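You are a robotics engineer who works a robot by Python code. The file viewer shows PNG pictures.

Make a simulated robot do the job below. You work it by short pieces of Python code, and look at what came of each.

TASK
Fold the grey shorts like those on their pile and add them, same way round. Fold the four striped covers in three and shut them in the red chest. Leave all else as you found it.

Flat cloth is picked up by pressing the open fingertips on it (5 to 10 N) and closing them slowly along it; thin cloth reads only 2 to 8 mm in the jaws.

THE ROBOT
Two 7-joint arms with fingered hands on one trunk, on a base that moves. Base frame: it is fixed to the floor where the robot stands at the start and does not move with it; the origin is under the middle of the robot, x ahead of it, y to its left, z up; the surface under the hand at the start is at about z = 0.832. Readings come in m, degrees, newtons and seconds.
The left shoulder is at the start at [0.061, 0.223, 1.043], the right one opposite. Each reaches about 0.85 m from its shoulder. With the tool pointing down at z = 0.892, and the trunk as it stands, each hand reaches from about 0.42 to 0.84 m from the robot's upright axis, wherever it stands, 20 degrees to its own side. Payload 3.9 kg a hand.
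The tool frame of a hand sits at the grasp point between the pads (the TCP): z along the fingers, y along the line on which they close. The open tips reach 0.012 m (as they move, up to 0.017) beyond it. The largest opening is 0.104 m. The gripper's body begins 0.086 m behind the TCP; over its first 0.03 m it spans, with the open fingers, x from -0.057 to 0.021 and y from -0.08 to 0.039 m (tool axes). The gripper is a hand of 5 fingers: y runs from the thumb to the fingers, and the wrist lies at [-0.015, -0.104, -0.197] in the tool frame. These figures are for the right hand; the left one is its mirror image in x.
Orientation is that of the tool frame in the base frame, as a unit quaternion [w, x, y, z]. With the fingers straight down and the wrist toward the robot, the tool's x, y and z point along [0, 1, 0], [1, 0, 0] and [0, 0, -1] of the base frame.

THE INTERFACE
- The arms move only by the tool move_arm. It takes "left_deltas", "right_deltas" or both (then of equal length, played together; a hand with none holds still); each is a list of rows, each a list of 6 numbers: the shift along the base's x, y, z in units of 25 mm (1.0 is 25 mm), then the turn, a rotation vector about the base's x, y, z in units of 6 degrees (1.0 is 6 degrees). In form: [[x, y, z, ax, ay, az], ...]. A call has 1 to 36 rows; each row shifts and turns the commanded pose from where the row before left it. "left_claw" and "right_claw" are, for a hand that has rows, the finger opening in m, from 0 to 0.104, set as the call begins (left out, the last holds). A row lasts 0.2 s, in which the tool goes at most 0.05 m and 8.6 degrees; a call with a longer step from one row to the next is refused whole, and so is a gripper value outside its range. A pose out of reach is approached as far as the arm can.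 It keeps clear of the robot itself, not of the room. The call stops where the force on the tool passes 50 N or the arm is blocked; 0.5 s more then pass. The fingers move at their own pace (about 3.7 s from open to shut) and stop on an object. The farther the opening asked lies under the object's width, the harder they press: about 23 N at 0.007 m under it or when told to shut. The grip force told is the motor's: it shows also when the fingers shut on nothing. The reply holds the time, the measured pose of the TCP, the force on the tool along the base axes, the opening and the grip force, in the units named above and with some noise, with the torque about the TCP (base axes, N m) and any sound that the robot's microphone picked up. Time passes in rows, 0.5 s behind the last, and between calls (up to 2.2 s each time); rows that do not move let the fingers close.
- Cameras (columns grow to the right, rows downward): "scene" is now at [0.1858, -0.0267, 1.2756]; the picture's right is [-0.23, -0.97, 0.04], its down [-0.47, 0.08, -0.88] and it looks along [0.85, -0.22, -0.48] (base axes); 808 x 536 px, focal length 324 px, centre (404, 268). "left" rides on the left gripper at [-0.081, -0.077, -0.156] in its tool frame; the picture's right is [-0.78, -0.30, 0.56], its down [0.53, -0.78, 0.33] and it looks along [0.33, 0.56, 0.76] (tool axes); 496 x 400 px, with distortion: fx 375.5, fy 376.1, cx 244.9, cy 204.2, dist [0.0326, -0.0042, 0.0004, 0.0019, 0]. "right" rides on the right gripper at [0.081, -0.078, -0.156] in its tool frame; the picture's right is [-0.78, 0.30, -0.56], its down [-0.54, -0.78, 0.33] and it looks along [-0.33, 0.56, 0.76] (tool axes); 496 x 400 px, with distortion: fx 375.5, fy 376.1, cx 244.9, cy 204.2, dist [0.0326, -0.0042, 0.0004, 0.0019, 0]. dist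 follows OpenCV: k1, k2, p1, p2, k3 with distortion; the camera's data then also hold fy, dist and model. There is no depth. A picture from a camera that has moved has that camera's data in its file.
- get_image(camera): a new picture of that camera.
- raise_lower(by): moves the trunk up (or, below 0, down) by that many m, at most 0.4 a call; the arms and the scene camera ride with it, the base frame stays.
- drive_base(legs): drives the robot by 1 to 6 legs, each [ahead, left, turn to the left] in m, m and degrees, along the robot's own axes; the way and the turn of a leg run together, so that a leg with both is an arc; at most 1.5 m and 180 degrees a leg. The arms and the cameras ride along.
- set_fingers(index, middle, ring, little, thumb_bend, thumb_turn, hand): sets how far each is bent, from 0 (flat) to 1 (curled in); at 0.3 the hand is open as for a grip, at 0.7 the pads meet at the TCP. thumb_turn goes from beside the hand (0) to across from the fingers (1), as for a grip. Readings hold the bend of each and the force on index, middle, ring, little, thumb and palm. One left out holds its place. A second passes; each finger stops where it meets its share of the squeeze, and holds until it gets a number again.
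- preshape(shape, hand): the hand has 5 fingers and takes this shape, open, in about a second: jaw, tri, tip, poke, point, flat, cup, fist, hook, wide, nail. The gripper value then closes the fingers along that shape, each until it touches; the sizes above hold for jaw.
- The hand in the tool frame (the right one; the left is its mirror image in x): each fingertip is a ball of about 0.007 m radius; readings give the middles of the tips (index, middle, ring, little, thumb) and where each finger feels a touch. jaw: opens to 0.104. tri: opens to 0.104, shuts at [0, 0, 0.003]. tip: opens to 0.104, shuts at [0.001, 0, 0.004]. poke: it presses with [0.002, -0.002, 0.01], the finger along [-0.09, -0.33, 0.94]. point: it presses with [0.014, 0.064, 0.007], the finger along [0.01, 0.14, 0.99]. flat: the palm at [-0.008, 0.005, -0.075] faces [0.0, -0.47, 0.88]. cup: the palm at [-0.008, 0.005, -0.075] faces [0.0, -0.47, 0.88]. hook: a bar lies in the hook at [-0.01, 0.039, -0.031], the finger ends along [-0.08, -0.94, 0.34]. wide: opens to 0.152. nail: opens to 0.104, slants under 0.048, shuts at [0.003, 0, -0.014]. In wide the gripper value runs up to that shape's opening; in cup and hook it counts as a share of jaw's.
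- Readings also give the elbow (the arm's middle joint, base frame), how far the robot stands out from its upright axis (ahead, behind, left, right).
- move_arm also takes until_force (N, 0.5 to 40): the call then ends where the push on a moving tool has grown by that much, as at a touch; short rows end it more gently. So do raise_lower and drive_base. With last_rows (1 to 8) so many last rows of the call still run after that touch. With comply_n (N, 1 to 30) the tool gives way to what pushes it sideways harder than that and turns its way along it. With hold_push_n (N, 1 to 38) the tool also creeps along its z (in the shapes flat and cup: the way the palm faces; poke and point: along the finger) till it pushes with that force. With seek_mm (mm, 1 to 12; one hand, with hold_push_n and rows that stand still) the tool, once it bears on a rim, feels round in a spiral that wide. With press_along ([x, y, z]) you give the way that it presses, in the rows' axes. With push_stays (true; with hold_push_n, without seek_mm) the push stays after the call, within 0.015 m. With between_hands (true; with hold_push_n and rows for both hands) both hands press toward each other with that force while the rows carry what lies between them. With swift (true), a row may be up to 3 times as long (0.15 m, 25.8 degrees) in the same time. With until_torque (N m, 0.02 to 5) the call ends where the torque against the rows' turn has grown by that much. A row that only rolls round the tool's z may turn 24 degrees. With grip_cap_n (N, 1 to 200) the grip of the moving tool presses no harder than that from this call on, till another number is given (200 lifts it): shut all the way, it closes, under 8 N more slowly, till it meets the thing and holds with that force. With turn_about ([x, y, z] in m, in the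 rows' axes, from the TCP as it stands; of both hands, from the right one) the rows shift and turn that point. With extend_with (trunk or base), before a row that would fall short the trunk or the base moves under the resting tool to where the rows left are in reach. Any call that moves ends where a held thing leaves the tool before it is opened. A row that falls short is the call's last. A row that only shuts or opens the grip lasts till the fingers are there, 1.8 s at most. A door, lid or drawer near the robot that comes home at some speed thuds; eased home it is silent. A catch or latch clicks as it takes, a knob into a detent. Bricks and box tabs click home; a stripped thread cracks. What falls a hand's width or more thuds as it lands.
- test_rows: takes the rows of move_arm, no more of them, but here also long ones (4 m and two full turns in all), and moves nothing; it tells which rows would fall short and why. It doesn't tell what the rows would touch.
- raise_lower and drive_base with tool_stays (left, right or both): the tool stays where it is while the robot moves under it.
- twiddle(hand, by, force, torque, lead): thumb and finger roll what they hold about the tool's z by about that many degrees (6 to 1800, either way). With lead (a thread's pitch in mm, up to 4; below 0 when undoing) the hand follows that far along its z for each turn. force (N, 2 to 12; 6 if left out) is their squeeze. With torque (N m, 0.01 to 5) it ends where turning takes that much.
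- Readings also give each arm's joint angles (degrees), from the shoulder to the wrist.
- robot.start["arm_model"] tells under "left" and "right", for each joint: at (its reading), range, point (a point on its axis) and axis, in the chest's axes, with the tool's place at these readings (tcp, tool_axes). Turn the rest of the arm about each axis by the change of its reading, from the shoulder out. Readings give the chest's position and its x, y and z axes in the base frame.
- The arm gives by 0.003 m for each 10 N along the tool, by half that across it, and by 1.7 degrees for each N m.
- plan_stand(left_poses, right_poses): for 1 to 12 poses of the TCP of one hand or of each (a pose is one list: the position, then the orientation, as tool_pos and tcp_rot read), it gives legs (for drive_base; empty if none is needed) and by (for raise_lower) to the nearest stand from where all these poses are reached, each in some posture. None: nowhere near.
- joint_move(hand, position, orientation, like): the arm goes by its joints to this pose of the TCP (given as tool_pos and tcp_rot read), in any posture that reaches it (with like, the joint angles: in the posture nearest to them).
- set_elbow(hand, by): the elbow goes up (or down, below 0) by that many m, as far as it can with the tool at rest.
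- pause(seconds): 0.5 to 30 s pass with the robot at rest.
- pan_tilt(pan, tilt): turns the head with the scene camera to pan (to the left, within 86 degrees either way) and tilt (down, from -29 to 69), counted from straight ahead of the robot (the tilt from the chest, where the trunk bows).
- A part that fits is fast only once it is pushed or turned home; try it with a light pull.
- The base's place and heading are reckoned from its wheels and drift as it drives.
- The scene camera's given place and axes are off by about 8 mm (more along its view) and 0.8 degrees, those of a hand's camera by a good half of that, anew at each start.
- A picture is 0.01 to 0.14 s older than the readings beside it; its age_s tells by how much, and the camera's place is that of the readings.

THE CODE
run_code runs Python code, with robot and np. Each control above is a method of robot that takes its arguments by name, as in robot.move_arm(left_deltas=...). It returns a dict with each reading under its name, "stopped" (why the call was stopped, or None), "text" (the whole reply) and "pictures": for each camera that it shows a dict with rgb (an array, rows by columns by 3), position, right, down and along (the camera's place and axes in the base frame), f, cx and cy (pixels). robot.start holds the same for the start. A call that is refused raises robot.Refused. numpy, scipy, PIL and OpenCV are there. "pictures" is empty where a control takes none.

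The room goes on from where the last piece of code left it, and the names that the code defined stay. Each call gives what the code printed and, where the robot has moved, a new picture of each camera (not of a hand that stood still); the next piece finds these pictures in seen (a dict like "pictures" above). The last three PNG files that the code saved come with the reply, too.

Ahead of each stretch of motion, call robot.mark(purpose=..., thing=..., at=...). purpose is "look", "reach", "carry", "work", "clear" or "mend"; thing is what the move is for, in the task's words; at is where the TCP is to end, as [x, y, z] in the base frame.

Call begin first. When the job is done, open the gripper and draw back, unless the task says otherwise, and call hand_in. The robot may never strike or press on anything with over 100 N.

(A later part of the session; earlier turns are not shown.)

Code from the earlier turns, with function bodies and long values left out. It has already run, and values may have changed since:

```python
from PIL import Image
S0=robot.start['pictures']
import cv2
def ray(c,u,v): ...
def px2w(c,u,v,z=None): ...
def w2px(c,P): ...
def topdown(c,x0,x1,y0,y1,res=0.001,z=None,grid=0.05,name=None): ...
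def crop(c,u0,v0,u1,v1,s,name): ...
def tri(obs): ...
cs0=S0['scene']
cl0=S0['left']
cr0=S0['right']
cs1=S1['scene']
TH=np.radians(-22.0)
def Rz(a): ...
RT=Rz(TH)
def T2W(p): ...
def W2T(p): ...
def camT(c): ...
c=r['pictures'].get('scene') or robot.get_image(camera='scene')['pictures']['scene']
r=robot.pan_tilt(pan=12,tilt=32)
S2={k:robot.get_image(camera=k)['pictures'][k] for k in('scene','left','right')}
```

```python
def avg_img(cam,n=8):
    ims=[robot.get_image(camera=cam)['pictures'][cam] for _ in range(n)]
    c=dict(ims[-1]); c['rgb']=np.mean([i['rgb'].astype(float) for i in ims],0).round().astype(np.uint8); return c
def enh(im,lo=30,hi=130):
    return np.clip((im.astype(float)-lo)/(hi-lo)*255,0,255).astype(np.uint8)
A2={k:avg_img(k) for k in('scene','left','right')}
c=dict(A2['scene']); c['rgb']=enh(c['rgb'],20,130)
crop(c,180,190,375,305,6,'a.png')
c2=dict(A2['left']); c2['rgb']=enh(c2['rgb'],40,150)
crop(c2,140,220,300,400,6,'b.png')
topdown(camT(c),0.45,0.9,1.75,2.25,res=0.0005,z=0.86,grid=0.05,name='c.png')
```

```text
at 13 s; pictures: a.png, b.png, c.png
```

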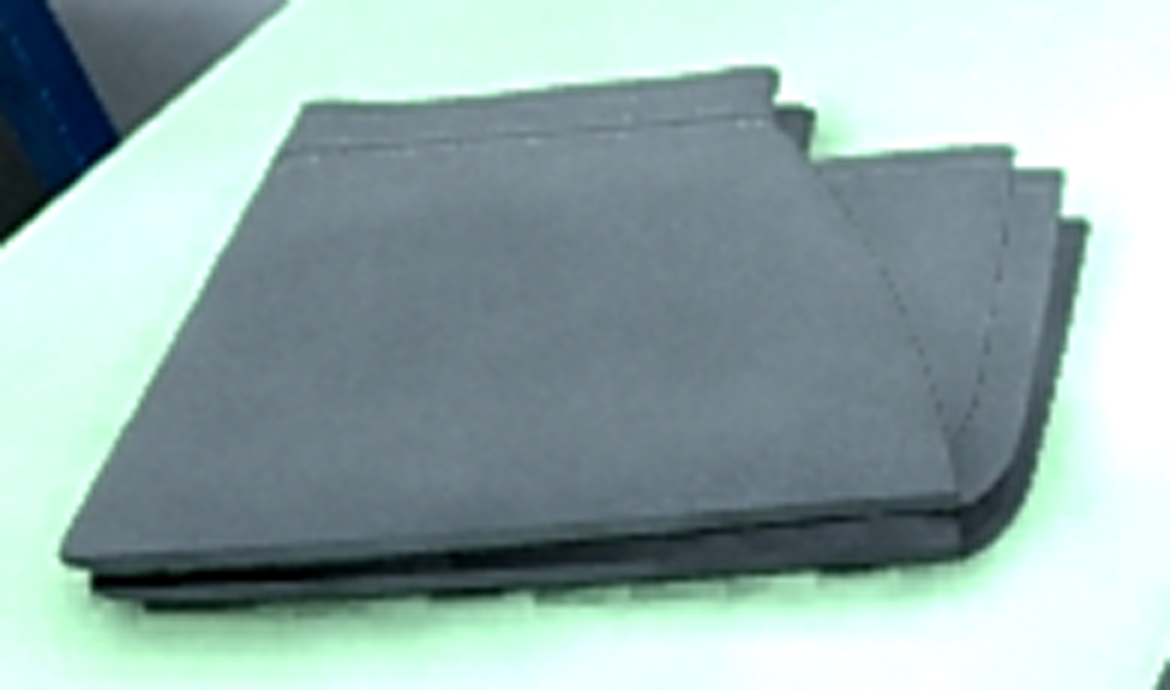

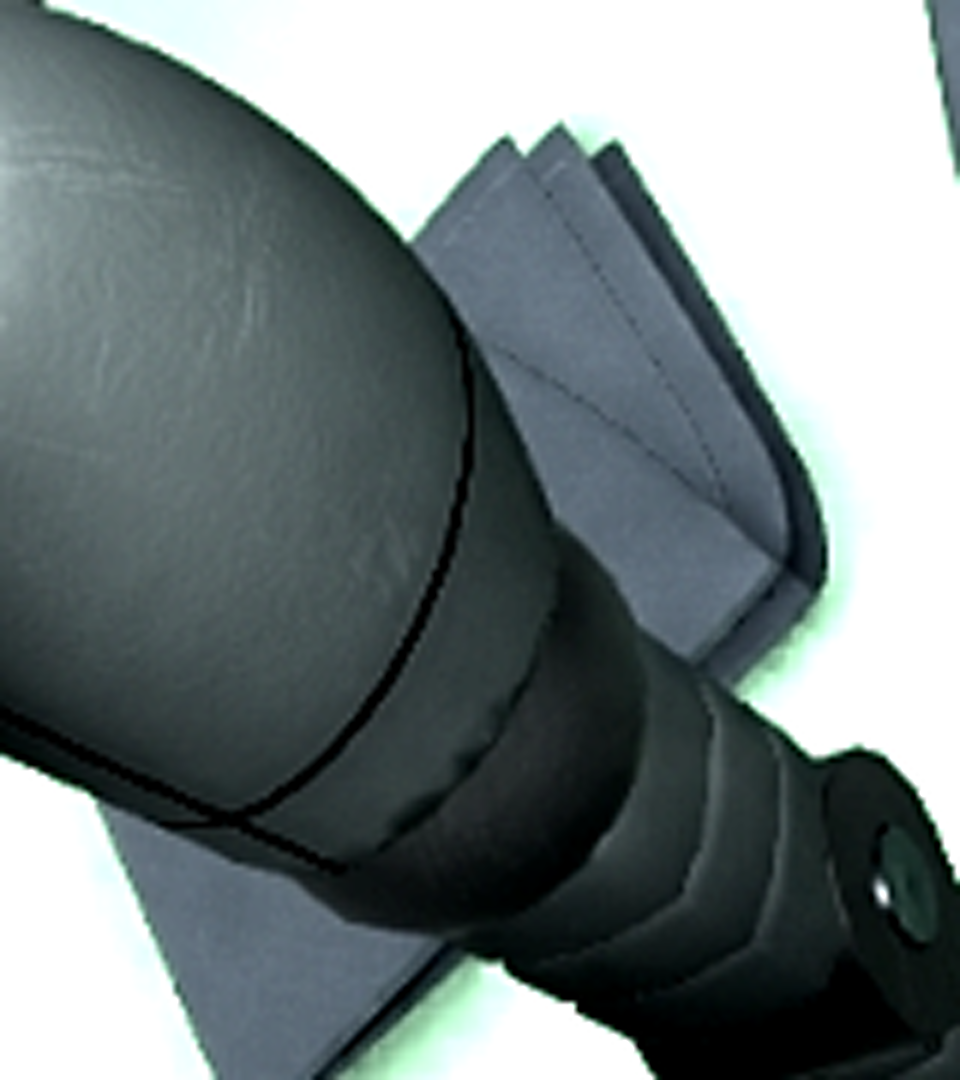

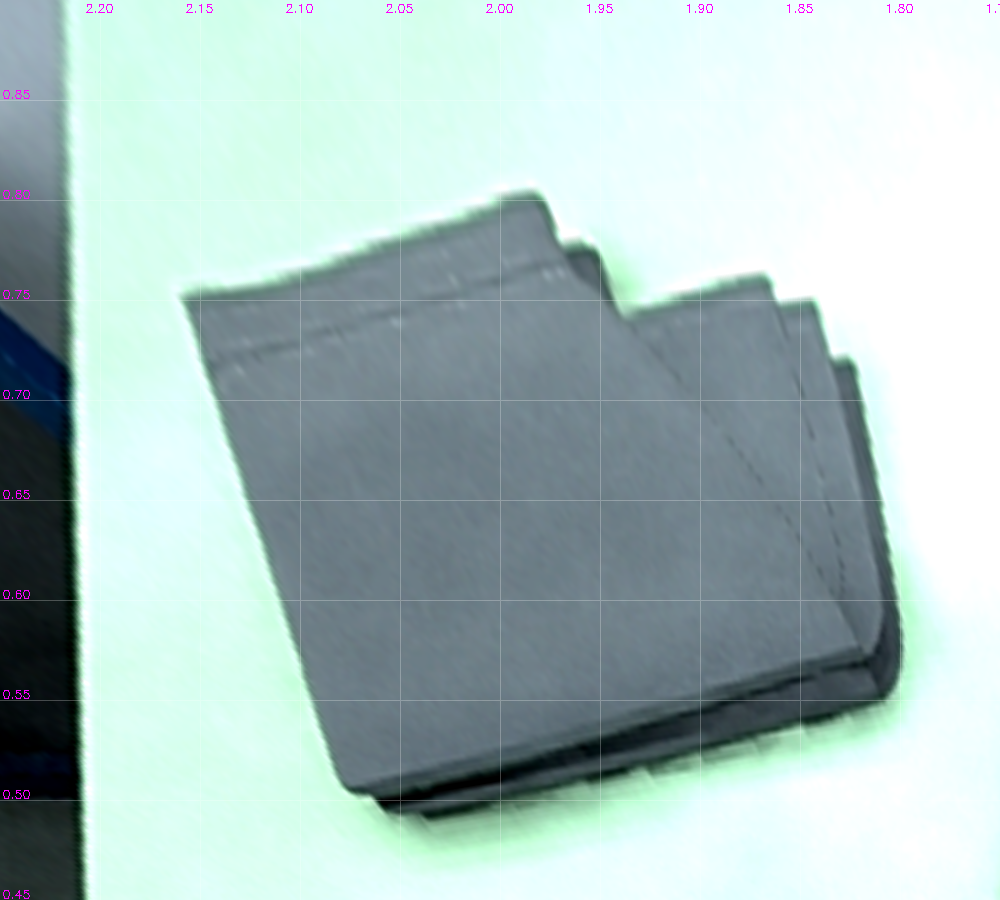

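```python
robot.mark(purpose="look", thing="gap between the robot and the table", at=r['left_tool_pos'])
r=robot.pan_tilt(pan=0,tilt=62)
c=robot.get_image(camera='scene')['pictures']['scene']; S3=c
print({a:(np.round(W2T(b),3) if a in('position','right','down','along') else b) for a,b in c.items() if a!='rgb'})
```

```text
{'position': array([0.148, 1.582, 1.213]), 'right': array([-0.002, -1.   , -0.002]), 'down': array([-0.952,  0.002, -0.306]), 'along': array([ 0.306,  0.001, -0.952]), 'f': 324.5, 'cx': 404.0, 'cy': 268.0, 'age_s': 0.056}
at 15 s; pictures: scene
```

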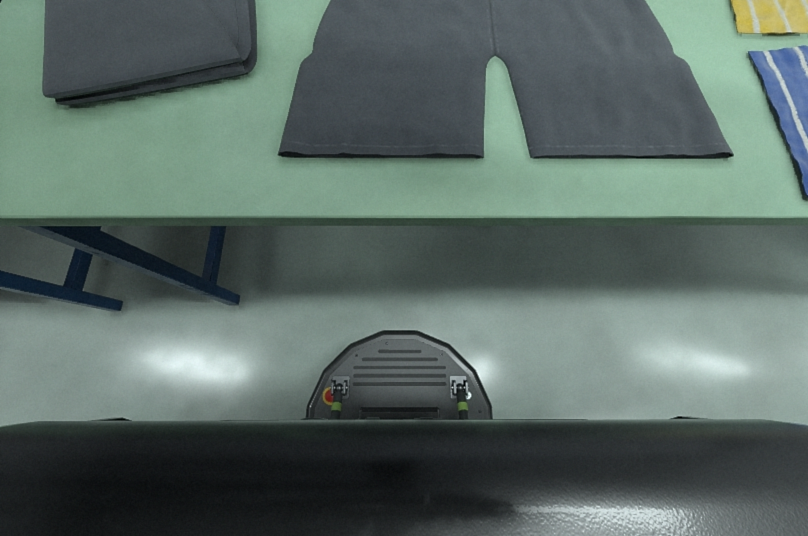

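```python
from scipy.spatial.transform import Rotation as Rot, Slerp
from scipy.interpolate import PchipInterpolator
from scipy.optimize import least_squares
AM=robot.start['arm_model']
def q2R(q): return Rot.from_quat([q[1],q[2],q[3],q[0]]).as_matrix()
def R2q(R):
    q=Rot.from_matrix(R).as_quat(); return [float(q[3]),float(q[0]),float(q[1]),float(q[2])]
def rv(axis,deg): 
    a=np.asarray(axis,float); return Rot.from_rotvec(a/np.linalg.norm(a)*np.radians(deg)).as_matrix()
def fk(h,q):
    m=AM[h]; R=np.eye(3); t=np.zeros(3); pts=[]
    for i in range(7):
        p=np.array(m['point'][i]); pts.append(R@p+t)
        Ri=rv(m['axis'][i],q[i]-m['at'][i])
        t=R@(p-Ri@p)+t; R=R@Ri
    return R@np.array(m['tcp'])+t, R@np.array(m['tool_axes']).T, np.array(pts)
LAST=r
def chestT(r=None):
    r=r or LAST
    return W2T(r['chest position']), RT.T@np.array(r['chest axes']).T
def pose(h,r=None):
    r=r or LAST
    return W2T(r[h+'_tool_pos']), RT.T@q2R(r[h+'_tcp_rot'])
R0=np.array([[0,1,0],[1,0,0],[0,0,-1.]]).T
def ori(yaw=0,lean=0,pitch=0):
    # yaw: direction of tool y (0 = ahead, +90 = left). lean: about the closing line (+: tips swing to the left of tool y). pitch: + tips swing toward tool y
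    return Rz(np.radians(yaw))@rv([1,0,0],lean)@rv([0,1,0],-pitch)@R0
def base(r=None):
    r=r or LAST; b=r['robot x, y, heading']; p=W2T([b[0],b[1],0]); return np.array([p[0],p[1],b[2]-np.degrees(TH)])
def show(r=None):
    r=r or LAST
    print('t',r['clock'],'stopped',r['stopped'],'base',np.round(base(r),3))
    for h in('left','right'):
        p,R=pose(h,r)
        print(' ',h,np.round(p,4),'y',np.round(R[:,1],2),'z',np.round(R[:,2],2),'F',np.round(W2T(r[h+'_force']),1),'w',r[h+'_gripper_width'],'gf',r[h+'_gripper_force'],'ff',r[h+'_finger forces'],'elb',np.round(W2T(r[h+'_elbow']),2),'q',r[h+'_joint angles'])
def mkrows(h,wps,ns,start=None):
    # wps: list of (pos,R) in the table frame; ns: rows to each
    p0,Rr=start or pose(h)
    ts=np.concatenate([[0],np.cumsum(ns)]); P=np.array([p0]+[np.asarray(w[0],float) for w in wps])
    Rs=Rot.from_matrix([Rr]+[w[1] for w in wps])
    tt=np.arange(ts[-1]+1)
    if len(wps)>1: PP=PchipInterpolator(ts,P)(tt)
    else: PP=P[0]+np.outer(tt/ts[-1],P[1]-P[0])
    RR=Slerp(ts,Rs)(tt)
    rows=[]
    for i in range(len(tt)-1):
        d=T2W(PP[i+1]-PP[i])/0.025; a=T2W((RR[i+1]*RR[i].inv()).as_rotvec(degrees=True))/6
        rows.append([float(x) for x in np.concatenate([d,a])])
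    return rows
def rowmax(rows):
    a=np.array(rows); return round(np.linalg.norm(a[:,:3],axis=1).max()*0.025,4), round(np.linalg.norm(a[:,3:],axis=1).max()*6,2)
def ik(h,p,R,b,q0=None,chest=None):
    # b: base (u,v,heading) in the table frame
    cp,cR=chest or CH0
    Rb=Rz(np.radians(b[2])); pc=cR.T@(Rb.T@(np.asarray(p)-[b[0],b[1],0])-cp); Rc=cR.T@Rb.T@R
    rg=np.array(AM[h]['range']); q0=np.array(q0 if q0 is not None else LAST[h+'_joint angles'],float)
    mid=rg.mean(1); hw=(rg[:,1]-rg[:,0])/2
    def f(q):
        a,B,_=fk(h,q)
        return np.concatenate([(a-pc)*100,Rot.from_matrix(B@Rc.T).as_rotvec()*30,0.03*((q-mid)/hw)**3,0.0003*(q-q0)])
    s=least_squares(f,np.clip(q0,rg[:,0]+2.1,rg[:,1]-2.1),bounds=(rg[:,0]+2,rg[:,1]-2))
    a,B,pts=fk(h,s.x)
    ptsT=(Rb@(cR@pts.T+cp[:,None])).T+[b[0],b[1],0]
    return s.x,np.linalg.norm(a-pc),np.degrees(np.linalg.norm(Rot.from_matrix(B@Rc.T).as_rotvec())),ptsT
CH0=(np.array([0.0233,0,1.0492]),np.array([[0.984,0,-0.1783],[0,1,0],[0.1783,0,0.984]]).T)
show()
for h in('left','right'):
    a,B,pts=fk(h,LAST[h+'_joint angles']); cp,cR=chestT(); print(cp+cR@a, pose(h)[0]); print(np.round(np.linalg.norm(np.diff(pts,axis=0),axis=1),3), np.linalg.norm(pts[3]-pts[1]),np.linalg.norm(pts[5]-pts[3]))
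topdown(camT(S3),0.28,0.75,1.0,2.2,res=0.001,grid=0.05,name='a.png')
topdown(camT(A2['left']),0.3,1.0,1.05,1.95,res=0.001,grid=0.05,name='b.png')
topdown(camT(A2['right']),0.3,1.0,0.9,1.8,res=0.001,grid=0.05,name='c.png')
```

```text
t 14.6 stopped None base [ 0.005  1.583 -0.1  ]
  left [0.4422 1.5776 1.3216] y [ 1. -0. -0.] z [-0.  0. -1.] F [ 0.  -0.1 -0.1] w 0.1036 gf 0.3 ff [0.0, 0.0, 0.1, 0.1, 0.1, 0.0] elb [0.23 1.8  1.33] q [160.7, 2.7, -90.0, 49.8, 107.6, -105.8, 49.5]
  right [0.4141 1.2625 1.2645] y [ 1. -0. -0.] z [-0.  0. -1.] F [-0.1  0.1  0.1] w 0.1036 gf 0.1 ff [0.0, 0.0, 0.1, 0.0, 0.0, 0.1] elb [0.17 1.11 1.23] q [161.8, 52.4, -92.5, 82.9, -76.8, 108.7, -147.5]
[0.44050588 1.5795913  1.32303267] [0.44220883 1.57763138 1.3216    ]
[0.07  0.098 0.23  0.099 0.206 0.055] 0.3282008839397751 0.3030757984698316
[0.4126967  1.26423152 1.26650148] [0.41412831 1.26246288 1.2645    ]
[0.07  0.098 0.23  0.099 0.206 0.055] 0.3282555559316552 0.30299557750762535
at 15 s; pictures: a.png, b.png, c.png
```

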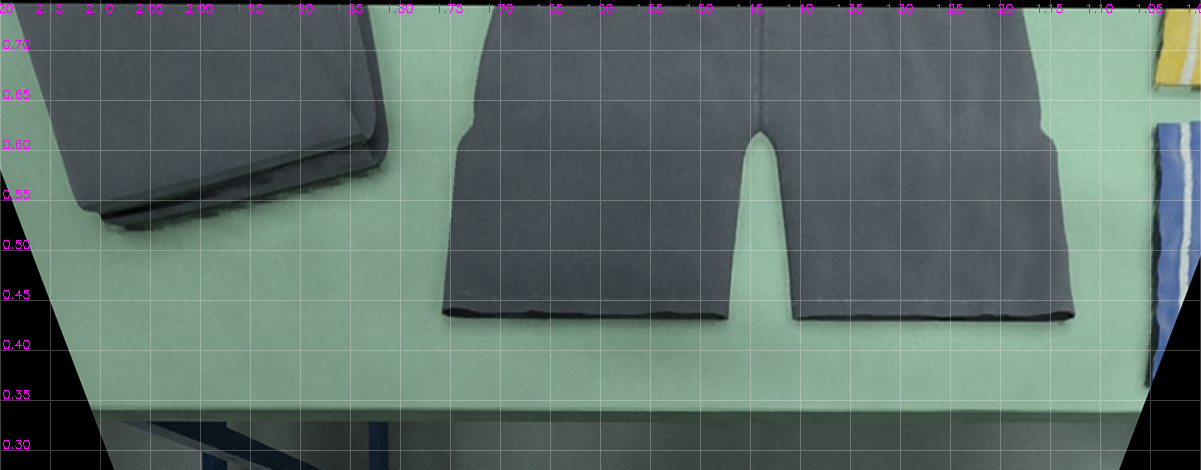

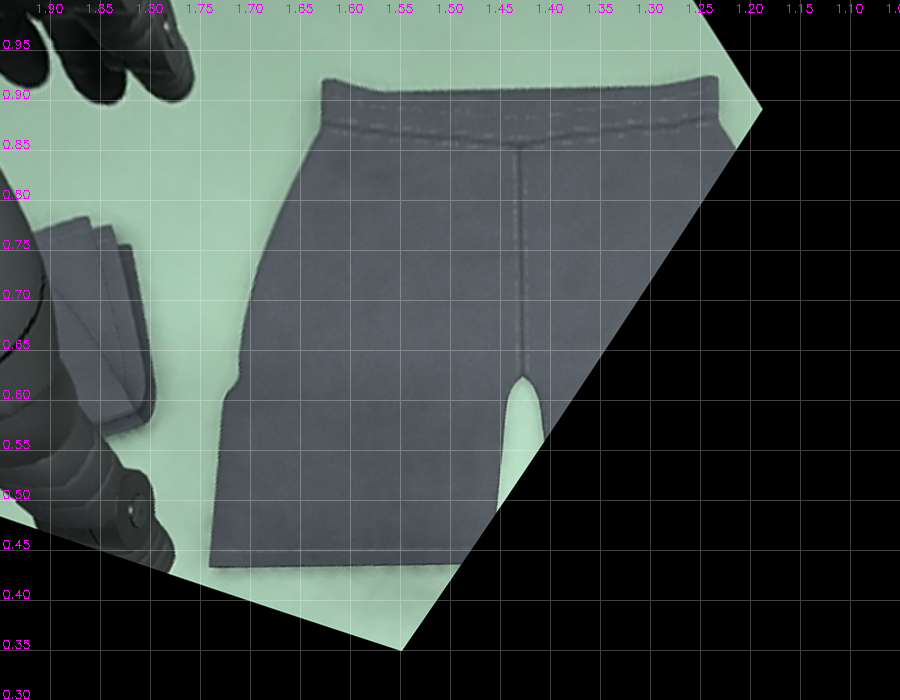

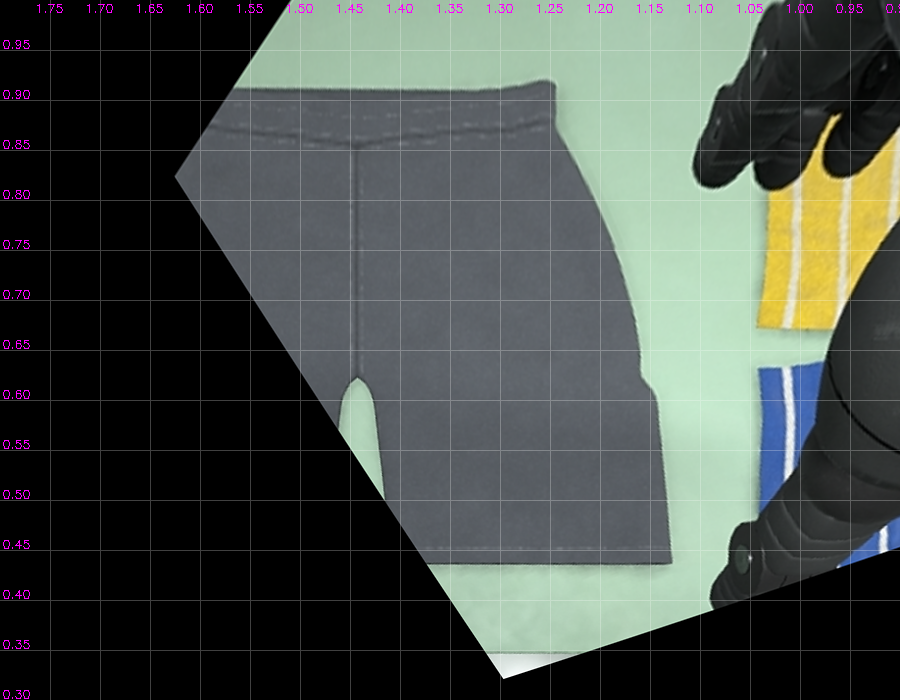

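```python
def tdpx(c,u,v,z=0.832): return w2px(camT(c),[u,v,z])
OBS=[] # (camname, cam, pointname, px)
def addtd(nm,c,d):
    for k,(u,v) in d.items(): OBS.append((nm,c,k,tdpx(c,u,v)))
addtd('scene',A2['scene'],dict(lho=(0.431,1.756),lhi=(0.428,1.474),rhi=(0.430,1.409),cr=(0.616,1.443),jn=(0.852,1.444),lw=(0.942,1.637),rw=(0.922,1.248),ynl=(0.667,1.050)))
addtd('scene',S3,dict(lho=(0.434,1.757),lhi=(0.431,1.473),rhi=(0.430,1.407),rho=(0.433,1.126),cr=(0.618,1.440),ynl=(0.665,1.044),bfl=(0.627,1.042)))
addtd('left',A2['left'],dict(lho=(0.433,1.741),cr=(0.623,1.428),jn=(0.854,1.431),lw=(0.920,1.627),rw=(0.923,1.232)))
addtd('right',A2['right'],dict(rho=(0.437,1.128),cr=(0.622,1.443),jn=(0.854,1.443),rw=(0.918,1.245),ynl=(0.672,1.043),bfl=(0.633,1.042)))
def addpx(nm,c,d):
    for k,p in d.items(): OBS.append((nm,c,k,np.array(p,float)))
addpx('scene',cs0,dict(yfr=(253,262.5),ynr=(180.5,319.5),bfr=(168,327.5),c1=(229,419),c2=(331,274),c3=(577,303)))
addpx('scene',cs1,dict(yfr=(651,237.5),ynr=(565,267.5),bfr=(555,271.5),c1=(613,382),c2=(787.5,285.5)))
addpx('left',cl0,dict(yfr=(230.5,126.5),ynr=(223,223.5),bfr=(222,234.5),c1=(339.5,331),c2=(322.5,125)))
addpx('right',cr0,dict(c3=(250,251)))
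ZP=dict(lho=(0.837,.003),lhi=(0.837,.003),rhi=(0.837,.003),rho=(0.837,.003),cr=(0.838,.004),jn=(0.842,.005),lw=(0.85,.02),rw=(0.845,.01),ynl=(0.835,.003),bfl=(0.835,.003),yfr=(0.835,.003),ynr=(0.835,.003),bfr=(0.835,.003),c1=(0.917,.02),c2=(0.917,.02),c3=(0.917,.02))
CAL={k:np.zeros(6) for k in('scene','left','right')}
def fixc(nm,c,e=None):
    e=CAL[nm] if e is None else e
    B=np.array([c['right'],c['down'],c['along']]).T
    d=dict(c); d['position']=np.array(c['position'])+B@e[:3]; B2=B@Rot.from_rotvec(e[3:]).as_matrix()
    d['right'],d['down'],d['along']=B2.T; return d
def BA():
    names=sorted({o[2] for o in OBS if isinstance(o[2],str)})
    P0=[]
    for n in names:
        o=[o for o in OBS if isinstance(o[2],str) and o[2]==n][0]; P0.append(px2w(o[1],*o[3],z=ZP[n][0]))
    cams=['scene','left','right']; sg={'scene':[.005,.005,.008]+[np.radians(.5)]*3,'left':[.003,.003,.004]+[np.radians(.3)]*3,'right':[.003,.003,.004]+[np.radians(.3)]*3}
    def f(x):
        E={k:x[6*i:6*i+6] for i,k in enumerate(cams)}; P=x[18:].reshape(-1,3); res=[]
        for nm,c,k,p in OBS: res+=list((w2px(fixc(nm,c,E[nm]),P[names.index(k)] if isinstance(k,str) else k)-p)/0.8)
        for k in cams: res+=list(E[k]/sg[k])
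        for i,n in enumerate(names): res.append((P[i,2]-ZP[n][0])/ZP[n][1])
        return np.array(res)
    s=least_squares(f,np.concatenate([np.zeros(18),np.ravel(P0)]),loss='soft_l1',f_scale=2,x_scale=0.01)
    for i,k in enumerate(cams): CAL[k]=s.x[6*i:6*i+6]; print(k,np.round(CAL[k][:3]*1000,1),np.round(np.degrees(CAL[k][3:]),2))
    print('rms px',np.sqrt(np.mean((f(s.x)[:2*len(OBS)]*0.8)**2)))
    return {n:W2T(p) for n,p in zip(names,s.x[18:].reshape(-1,3))}
PT=BA()
for k,v in PT.items(): print(k,np.round(v,4))
def C(nm,c=None): return camT(fixc(nm,c if c is not None else seen[nm]))
ims=[]
for h in('left','right'):
    c=fixc(h,S0[h]); p=np.array(robot.start[h+'_tool_pos']); R=q2R(robot.start[h+'_tcp_rot'])
    im=cv2.resize(S0[h]['rgb'],None,fx=2,fy=2,interpolation=cv2.INTER_CUBIC); im=enh(im,0,160)
    for t in robot.start[h+'_fingertips']:
        P=p+R@np.array(t); uv=w2px(c,P); rad=0.007/np.linalg.norm(P-c['position'])*375
        cv2.circle(im,(int(uv[0]*2+1),int(uv[1]*2+1)),int(rad*2),(0,255,255),1)
    ims.append(im[200:,250:750])
Image.fromarray(np.hstack(ims)).save('a.png')
```

```text
scene [-2.3 -2.2  1. ] [-0.21  0.62 -0.25]
left [-2.3  3.7 -2.9] [-0.16 -0.47  0.49]
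right [ 1.4  3.4 -2.6] [ 0.02  0.1  -0.21]
rms px 0.3749111064684601
bfl [0.6297 1.0391 0.8355]
bfr [0.6312 0.5684 0.8348]
c1 [0.4068 0.2707 0.926 ]
c2 [0.7638 0.27   0.9247]
c3 [ 0.7553 -0.2309  0.9294]
cr [0.6173 1.4388 0.834 ]
jn [0.8458 1.4402 0.8382]
lhi [0.4269 1.4722 0.8379]
lho [0.4293 1.7513 0.8367]
lw [0.8966 1.6306 0.8578]
rhi [0.4287 1.4068 0.8367]
rho [0.4335 1.1254 0.8372]
rw [0.9109 1.2448 0.8397]
yfr [0.9192 0.5527 0.836 ]
ynl [0.6694 1.0401 0.8345]
ynr [0.6586 0.5653 0.8352]
at 15 s; pictures: a.png
```

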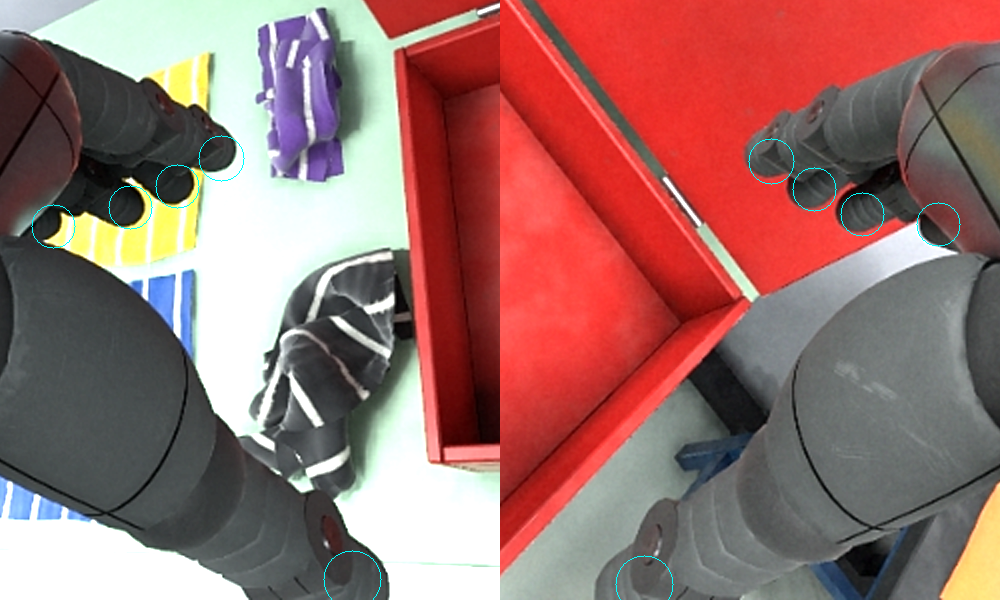

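```python
QL=[30,30,-20,80,0,50,0]
def chk(h,p,R,b,q0=None,lab=''):
    best=None
    for q in ([q0] if q0 is not None else [LAST[h+'_joint angles']]):
        s=ik(h,p,R,b,q)
        if best is None or s[1]<best[1]: best=s
    q,e,a,pts=best
    print(lab,h,np.round(q),'err %.3f %.1f'%(e,a),'elb',np.round(pts[3],2),'wr',np.round(pts[5],2),'ext %.3f'%np.linalg.norm(pts[5]-pts[1])); return q
print(np.round(ori(90,-30),2), np.round(ori(90,30),2))
for b0,b1 in [((0.13,1.46,10),(0.11,1.12,25)),((0.12,1.40,22),(0.12,1.15,22))]:
    print(b0,b1)
    chk('right',[0.865,1.61,0.84],ori(90,-30),b0,lab='s')
    chk('left',[0.475,1.72,0.84],ori(-90,0),b0,lab='s')
    chk('right',[0.87,1.29,0.86],ori(90,-30,10),b1,lab='e')
    chk('left',[0.475,1.18,0.86],ori(-90,0,-20),b1,lab='e')
import inspect
print([a for a in dir(robot) if not a.startswith('_')])
```

```text
[[-0.87  0.    0.5 ]
 [ 0.    1.   -0.  ]
 [-0.5   0.   -0.87]] [[-0.87  0.   -0.5 ]
 [ 0.    1.    0.  ]
 [ 0.5   0.   -0.87]]
(0.13, 1.46, 10) (0.11, 1.12, 25)
s right [ 121.    2. -145.   68. -101.    1. -170.] err 0.035 10.5 elb [0.54 1.31 1.14] wr [0.71 1.49 0.98] ext 0.545
s left [ 97.  66. -87. 117. 118. -67. -55.] err 0.000 0.0 elb [0.25 2.01 1.03] wr [0.49 1.82 1.04] ext 0.363
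e right [ 119.   21. -145.   58. -162.  -22. -113.] err 0.004 2.4 elb [0.58 0.97 1.13] wr [0.79 1.15 1.01] ext 0.571
e left [107.   3. -90.  98. 103. -74. -21.] err 0.000 0.0 elb [0.37 1.49 1.08] wr [0.49 1.21 1.08] ext 0.443
(0.12, 1.4, 22) (0.12, 1.15, 22)
s right [ 121.   11. -145.   69. -100.    5. -170.] err 0.029 9.0 elb [0.56 1.29 1.14] wr [0.72 1.49 0.99] ext 0.543
s left [ 92.  50. -80.  99. 119. -79. -66.] err 0.000 0.0 elb [0.21 1.94 1.01] wr [0.49 1.82 1.04] ext 0.442
e right [ 121.   21. -145.   61. -162.  -22. -114.] err 0.003 1.8 elb [0.57 0.98 1.14] wr [0.79 1.15 1.01] ext 0.564
e left [107.   3. -90. 100. 101. -73. -15.] err 0.000 0.0 elb [0.4  1.5  1.08] wr [0.49 1.21 1.08] ext 0.434
['Refused', 'start']
at 15 s; pictures: none, as the robot has not moved
```

```python
QN=[100,30,-90,70,100,-70,-20]
for b0,b1 in [((0.13,1.46,10),(0.11,1.12,25)),((0.14,1.48,5),(0.12,1.14,25))]:
  for ln in(-20,-30):
    print(b0,b1,ln)
    q=chk('right',[0.865,1.61,0.84],ori(90,ln),b0,QN,lab='s')
    chk('left',[0.475,1.72,0.84],ori(-90,0),b0,lab='s')
    chk('right',[0.87,1.29,0.86],ori(90,ln,10),b1,q,lab='e')
    chk('left',[0.475,1.18,0.86],ori(-90,0,-20),b1,lab='e')
def virt(p,R,b):
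    # pose as the robot would see it from base b, put at the present base
    bn=base(); Rr=Rz(np.radians(bn[2]-b[2]))
    return np.array([bn[0],bn[1],0])+Rr@(np.asarray(p)-[b[0],b[1],0]), Rr@R
def P7(p,R): return [float(x) for x in T2W(p)]+R2q(RT@R)
r_=robot.plan_stand(left_poses=[P7([0.475,1.72,0.84],ori(-90,0))],right_poses=[P7([0.865,1.61,0.84],ori(90,-25))])
print(r_)
```

```text
(0.13, 1.46, 10) (0.11, 1.12, 25) -20
s right [ 98. -10. -70.   7.  99. -59. -78.] err 0.003 0.4 elb [0.53 1.38 1.04] wr [0.81 1.5  1.03] ext 0.631
s left [ 97.  66. -87. 117. 118. -67. -55.] err 0.000 0.0 elb [0.25 2.01 1.03] wr [0.49 1.82 1.04] ext 0.363
e right [ 99.   7. -69.   4. 112. -63. -88.] err 0.020 2.6 elb [0.56 1.07 1.04] wr [0.85 1.16 1.03] ext 0.631
e left [107.   3. -90.  98. 103. -74. -21.] err 0.000 0.0 elb [0.37 1.49 1.08] wr [0.49 1.21 1.08] ext 0.443
(0.13, 1.46, 10) (0.11, 1.12, 25) -30
s right [ 94.   4. -80.  40.  90. -47. -60.] err 0.000 0.0 elb [0.55 1.31 1.01] wr [0.78 1.51 1.02] ext 0.606
s left [ 97.  66. -87. 117. 118. -67. -55.] err 0.000 0.0 elb [0.25 2.01 1.03] wr [0.49 1.82 1.04] ext 0.363
e right [ 88.  29. -68.  56.  90. -46. -61.] err 0.000 0.0 elb [0.58 0.94 0.99] wr [0.79 1.15 1.02] ext 0.575
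e left [107.   3. -90.  98. 103. -74. -21.] err 0.000 0.0 elb [0.37 1.49 1.08] wr [0.49 1.21 1.08] ext 0.443
(0.14, 1.48, 5) (0.12, 1.14, 25) -20
s right [ 98. -14. -70.   7.  99. -59. -79.] err 0.005 0.6 elb [0.52 1.39 1.04] wr [0.81 1.5  1.03] ext 0.631
s left [101.  74. -92. 125. 117. -64. -51.] err 0.000 0.0 elb [0.26 2.03 1.04] wr [0.49 1.82 1.04] ext 0.329
e right [ 99.   9. -82.   4. 125. -65. -89.] err 0.031 4.1 elb [0.58 1.08 1.04] wr [0.87 1.16 1.03] ext 0.631
e left [107.   1. -90.  99. 102. -73. -18.] err 0.000 0.0 elb [0.38 1.49 1.08] wr [0.49 1.21 1.08] ext 0.441
(0.14, 1.48, 5) (0.12, 1.14, 25) -30
s right [ 94.  -0. -79.  38.  92. -47. -63.] err 0.000 0.0 elb [0.54 1.32 1.01] wr [0.78 1.51 1.02] ext 0.609
s left [101.  74. -92. 125. 117. -64. -51.] err 0.000 0.0 elb [0.26 2.03 1.04] wr [0.49 1.82 1.04] ext 0.329
e right [ 87.  34. -68.  63.  90. -46. -58.] err 0.000 0.0 elb [0.59 0.93 0.99] wr [0.79 1.15 1.02] ext 0.559
e left [107.   1. -90.  99. 102. -73. -18.] err 0.000 0.0 elb [0.38 1.49 1.08] wr [0.49 1.21 1.08] ext 0.441
{'stopped': None, 'text': 'legs: [[0.225, 0.15, 0.0]]\nby: 0.0', 'legs': [[0.225, 0.15, 0.0]], 'by': 0.0, 'pictures': {}}
at 15 s; pictures: scene
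```

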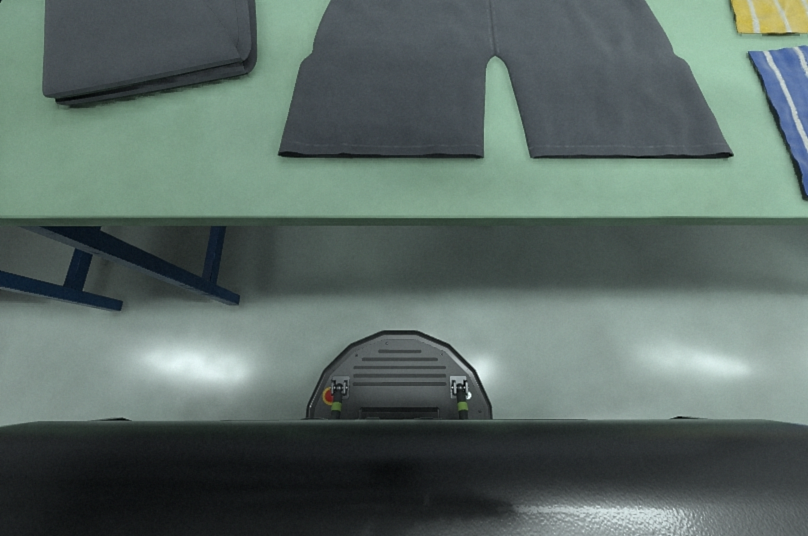

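```python
def upd(r):
    global LAST
    LAST=r; return r
def leg_to(b1,b0=None):
    b0=base() if b0 is None else np.asarray(b0,float)
    th=np.radians(b1[2]-b0[2]); d=Rz(-np.radians(b0[2])-th/2)@np.array([b1[0]-b0[0],b1[1]-b0[1],0])
    k=1 if abs(th)<1e-6 else (th/2)/np.sin(th/2)
    return [float(d[0]*k),float(d[1]*k),float(np.degrees(th))]
def mark(purpose,thing,p): robot.mark(purpose=purpose,thing=thing,at=[float(x) for x in np.round(T2W(p),3)])
def drive(b1,**k): return upd(robot.drive_base(legs=[leg_to(b1)],**k))
def auto_ns(specs,vmax=0.04,amax=7.0):
    # specs: {hand:[(p,R),...]} same count; rows per leg from the longest step
    n=len(next(iter(specs.values()))); ns=[]
    for i in range(n):
        m=1
        for h,w in specs.items():
            a=w[i-1] if i else pose(h)
            m=max(m,np.linalg.norm(np.asarray(w[i][0])-a[0])/vmax,np.degrees(Rot.from_matrix(w[i][1]@a[1].T).magnitude())/amax)
        ns.append(int(np.ceil(m)))
    return ns
def plan(L=None,R=None,ns=None,vmax=0.04,amax=7.0,still=0):
    sp={h:w for h,w in(('left',L),('right',R)) if w}
    ns=list(ns or auto_ns(sp,vmax,amax))
    for _ in range(20):
        rows={h:mkrows(h,w,ns) for h,w in sp.items()}
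        bad=set()
        for h,rw in rows.items():
            a=np.array(rw); over=(np.linalg.norm(a[:,:3],axis=1)*0.025>0.049)|(np.linalg.norm(a[:,3:],axis=1)*6>8.5)
            for i in np.where(over)[0]: bad.add(int(np.searchsorted(np.cumsum(ns),i,side='right')))
        if not bad: break
        for i in bad: ns[i]+=1
    return {h+'_deltas':rw+[[0.]*6]*still for h,rw in rows.items()}
def test(L=None,R=None,**k):
    t=robot.test_rows(**plan(L,R,**k)); print('TEST',t['text']); return t
def go(L=None,R=None,ns=None,vmax=0.04,amax=7.0,still=0,quiet=False,**k):
    r=upd(robot.move_arm(**plan(L,R,ns,vmax,amax,still),**k))
    if not quiet: show()
    extra=[l for l in r['text'].split('\n') if ':' not in l or l.split(':')[0] not in START_KEYS]
    if extra: print('  >>',extra)
    return r
START_KEYS={l.split(':')[0] for l in robot.start['text'].split('\n')}
mark('reach','grey shorts',[0.475,1.72,0.92])
drive((0.14,1.50,8)); show()
upd(robot.pan_tilt(pan=-4,tilt=36))
Lp=[([0.475,1.715,0.93],ori(-90,0))]
test(L=Lp)
```

```text
t 16.8 stopped None base [0.141 1.502 7.7  ]
  left [0.573  1.5571 1.322 ] y [ 0.99  0.14 -0.  ] z [-0.  0. -1.] F [0. 0. 0.] w 0.1036 gf 0.1 ff [0.0, 0.1, 0.0, 0.0, 0.0, 0.0] elb [0.33 1.75 1.33] q [160.7, 2.8, -90.0, 50.0, 107.6, -105.8, 49.5]
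  right [0.5899 1.241  1.2652] y [ 0.99  0.14 -0.  ] z [-0.  0. -1.] F [-0.4 -0.1  0.5] w 0.1036 gf 0.0 ff [0.0, 0.1, 0.0, 0.0, 0.0, 0.0] elb [0.37 1.06 1.23] q [161.8, 52.4, -92.4, 83.0, -76.7, 108.7, -147.5]
TEST every row is in reach
left fingertips at the last pose, as now bent (base frame): [[1.054, 1.363, 0.928], [1.069, 1.355, 0.927], [1.085, 1.348, 0.931], [1.1, 1.345, 0.95], [1.103, 1.469, 0.929]]
at 18 s; pictures: scene, right, left
```

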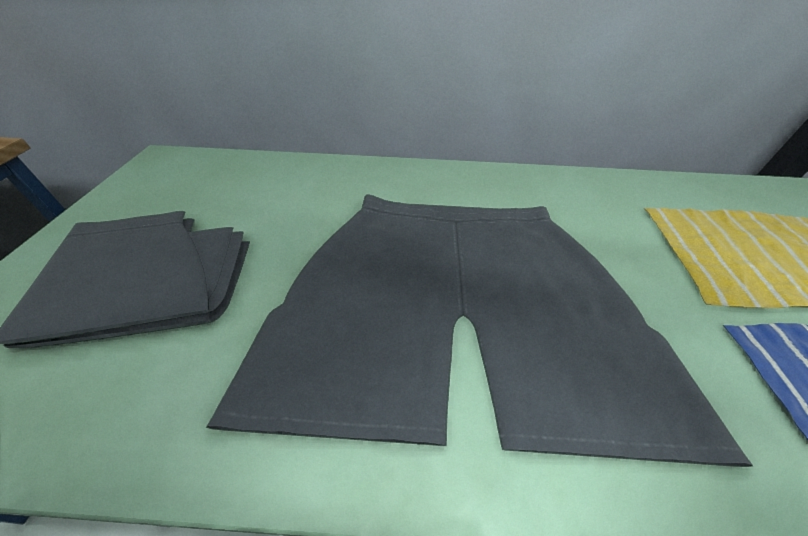

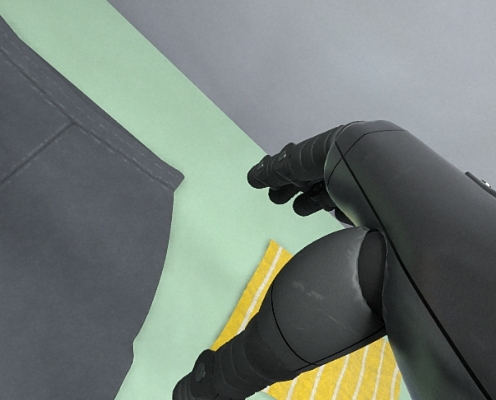

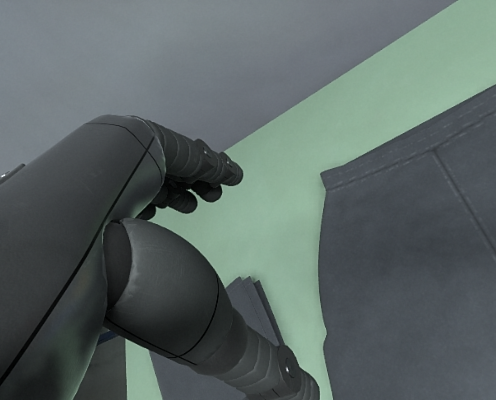

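```python
A4={k:avg_img(k,5) for k in('scene','left','right')}
topdown(C('scene',A4['scene']),0.35,1.0,1.05,2.2,res=0.001,z=0.838,grid=0.05,name='a.png')
mark('reach','grey shorts',[0.465,1.712,0.90])
go(L=[([0.49,1.70,1.08],ori(-60,0)),([0.465,1.712,0.90],ori(-90,0))],left_claw=0.042)
pr=[0.872,1.595,0.93]; Rr=ori(90,-28)
mark('reach','grey shorts',pr)
p7=P7(pr,Rr)
r=upd(robot.joint_move(hand='right',position=p7[:3],orientation=p7[3:],like=[98,4,-82,42,92,-47,-60])); show()
```

```text
t 22.2 stopped None base [0.141 1.502 7.7  ]
  left [0.4634 1.7133 0.9017] y [ 0. -1.  0.] z [-0. -0. -1.] F [-0.1 -0.   0. ] w 0.0416 gf 0.0 ff [0.0, 0.0, 0.0, 0.0, 0.1, 0.1] elb [0.28 2.04 1.05] q [102.7, 66.2, -81.6, 125.3, 120.8, -69.2, -40.9]
  right [0.5907 1.2414 1.2648] y [ 0.99  0.14 -0.  ] z [-0.  0. -1.] F [-0.2 -0.3  0.3] w 0.1036 gf 0.1 ff [0.0, 0.0, 0.1, 0.0, 0.0, 0.1] elb [0.37 1.06 1.23] q [161.5, 52.7, -92.5, 83.2, -76.8, 108.5, -147.5]
  >> ["left joints allow a turn about the tool's z of: [160.0, -50.0]"]
t 28.3 stopped None base [0.141 1.502 7.7  ]
  left [0.4634 1.7142 0.9014] y [ 0. -1.  0.] z [-0. -0. -1.] F [-0.1 -0.3  0. ] w 0.0416 gf 0.1 ff [0.0, 0.1, 0.0, 0.0, 0.0, 0.0] elb [0.28 2.04 1.05] q [103.1, 66.3, -81.3, 125.7, 121.0, -69.3, -40.6]
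  right [0.8722 1.5953 0.9303] y [-0.  1.  0.] z [ 0.47  0.   -0.88] F [-0.3 -0.   0.2] w 0.1038 gf 0.1 ff [0.0, 0.1, 0.0, 0.0, 0.1, 0.1] elb [0.56 1.3  1.06] q [103.5, 9.6, -80.2, 44.8, 97.8, -56.0, -59.3]
at 28 s; pictures: scene, right, left, a.png
```

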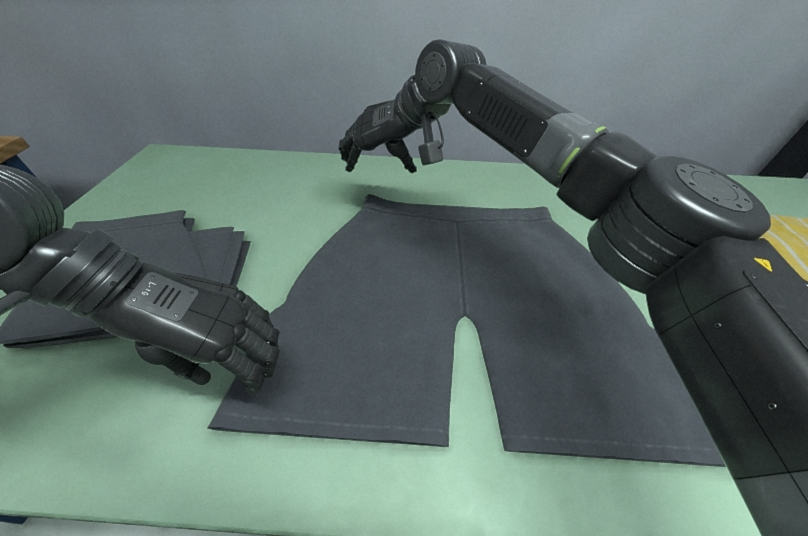

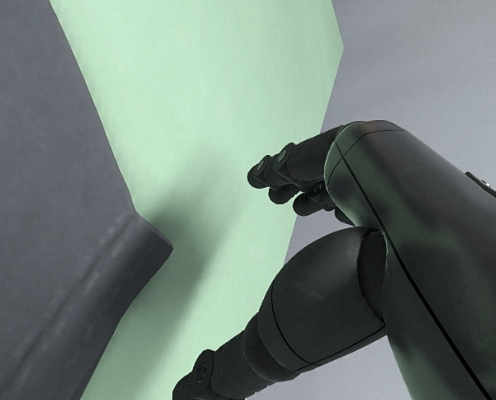

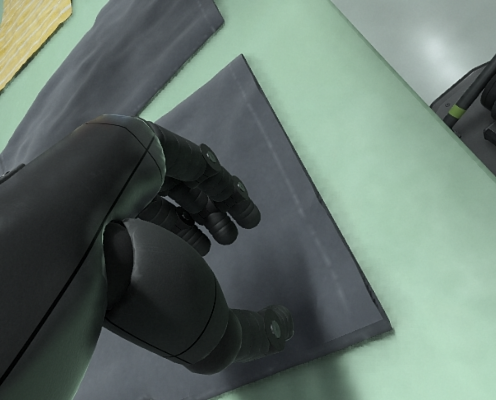

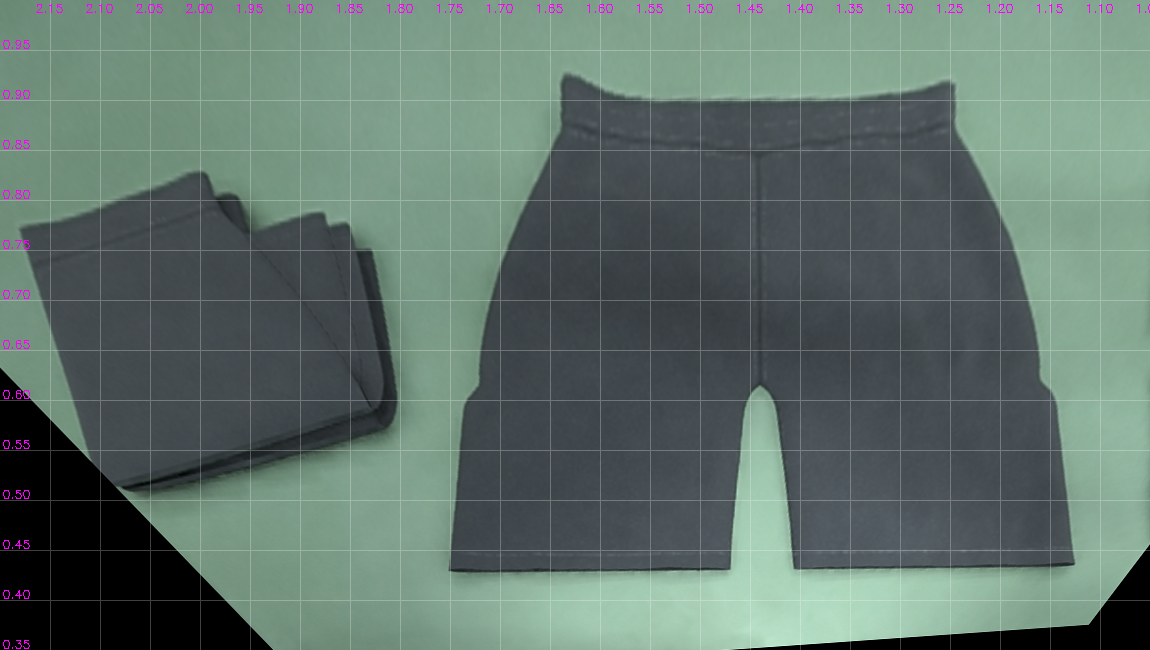

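```python
def tips(h,r=None):
    r=r or LAST; p,R=pose(h,r); return p+np.array(r[h+'_fingertips'])@R.T
def overlay(nm,pts,name,s=2,c=None,e=None):
    c=C(nm,c); im=cv2.resize(np.ascontiguousarray(c['rgb']),None,fx=s,fy=s,interpolation=cv2.INTER_CUBIC)
    if e: im=enh(im,*e)
    for P in pts:
        uv=w2px(c,P); cv2.circle(im,(int(uv[0]*s+s/2),int(uv[1]*s+s/2)),4,(255,0,0),-1)
    Image.fromarray(im).save(name)
print(np.round(tips('left'),4)); print(LAST['left_fingertips'])
print('waist corner',tri([(C('right'),173.5,249),(C('scene'),367,195)]))
print('band base',tri([(C('right'),135,210),(C('scene'),362,209)]))
print('hem corner',tri([(C('left'),393,330),(C('scene'),208,428)]), px2w(C('left'),393,330,0.837))
tl=tips('left').copy(); tl[:,2]=0.838
overlay('left',tl[[0,1,2,4]],'a.png',e=(10,200))
overlay('right',[[0.872,1.622,0.845],[0.872,1.566,0.84]],'b.png',e=(10,200))
topdown(C('right'),0.75,1.0,1.5,1.75,res=0.0004,z=0.842,grid=0.025,name='c.png')
```

```text
[[0.4576 1.6856 0.8978]
 [0.4752 1.6864 0.8972]
 [0.4899 1.6858 0.9018]
 [0.5065 1.6831 0.9141]
 [0.4637 1.7425 0.898 ]]
[[-0.0058, 0.0286, 0.0037], [0.0118, 0.0278, 0.0043], [0.0265, 0.0285, -0.0003], [0.043, 0.0312, -0.0126], [0.0004, -0.0283, 0.0033]]
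waist corner (array([0.91457998, 1.63336973, 0.83930073]), [array([ 3.7, -1.1]), array([0.7, 1.1])])
band base (array([0.87095235, 1.63738357, 0.8334813 ]), [array([ 4.5, -1.6]), array([1. , 1.2])])
hem corner (array([0.43241621, 1.7561379 , 0.82726976]), [array([ 0.2, -0.1]), array([ 0. , -0.1])]) [0.43056955 1.75778577 0.837     ]
at 28 s; pictures: a.png, b.png, c.png
```

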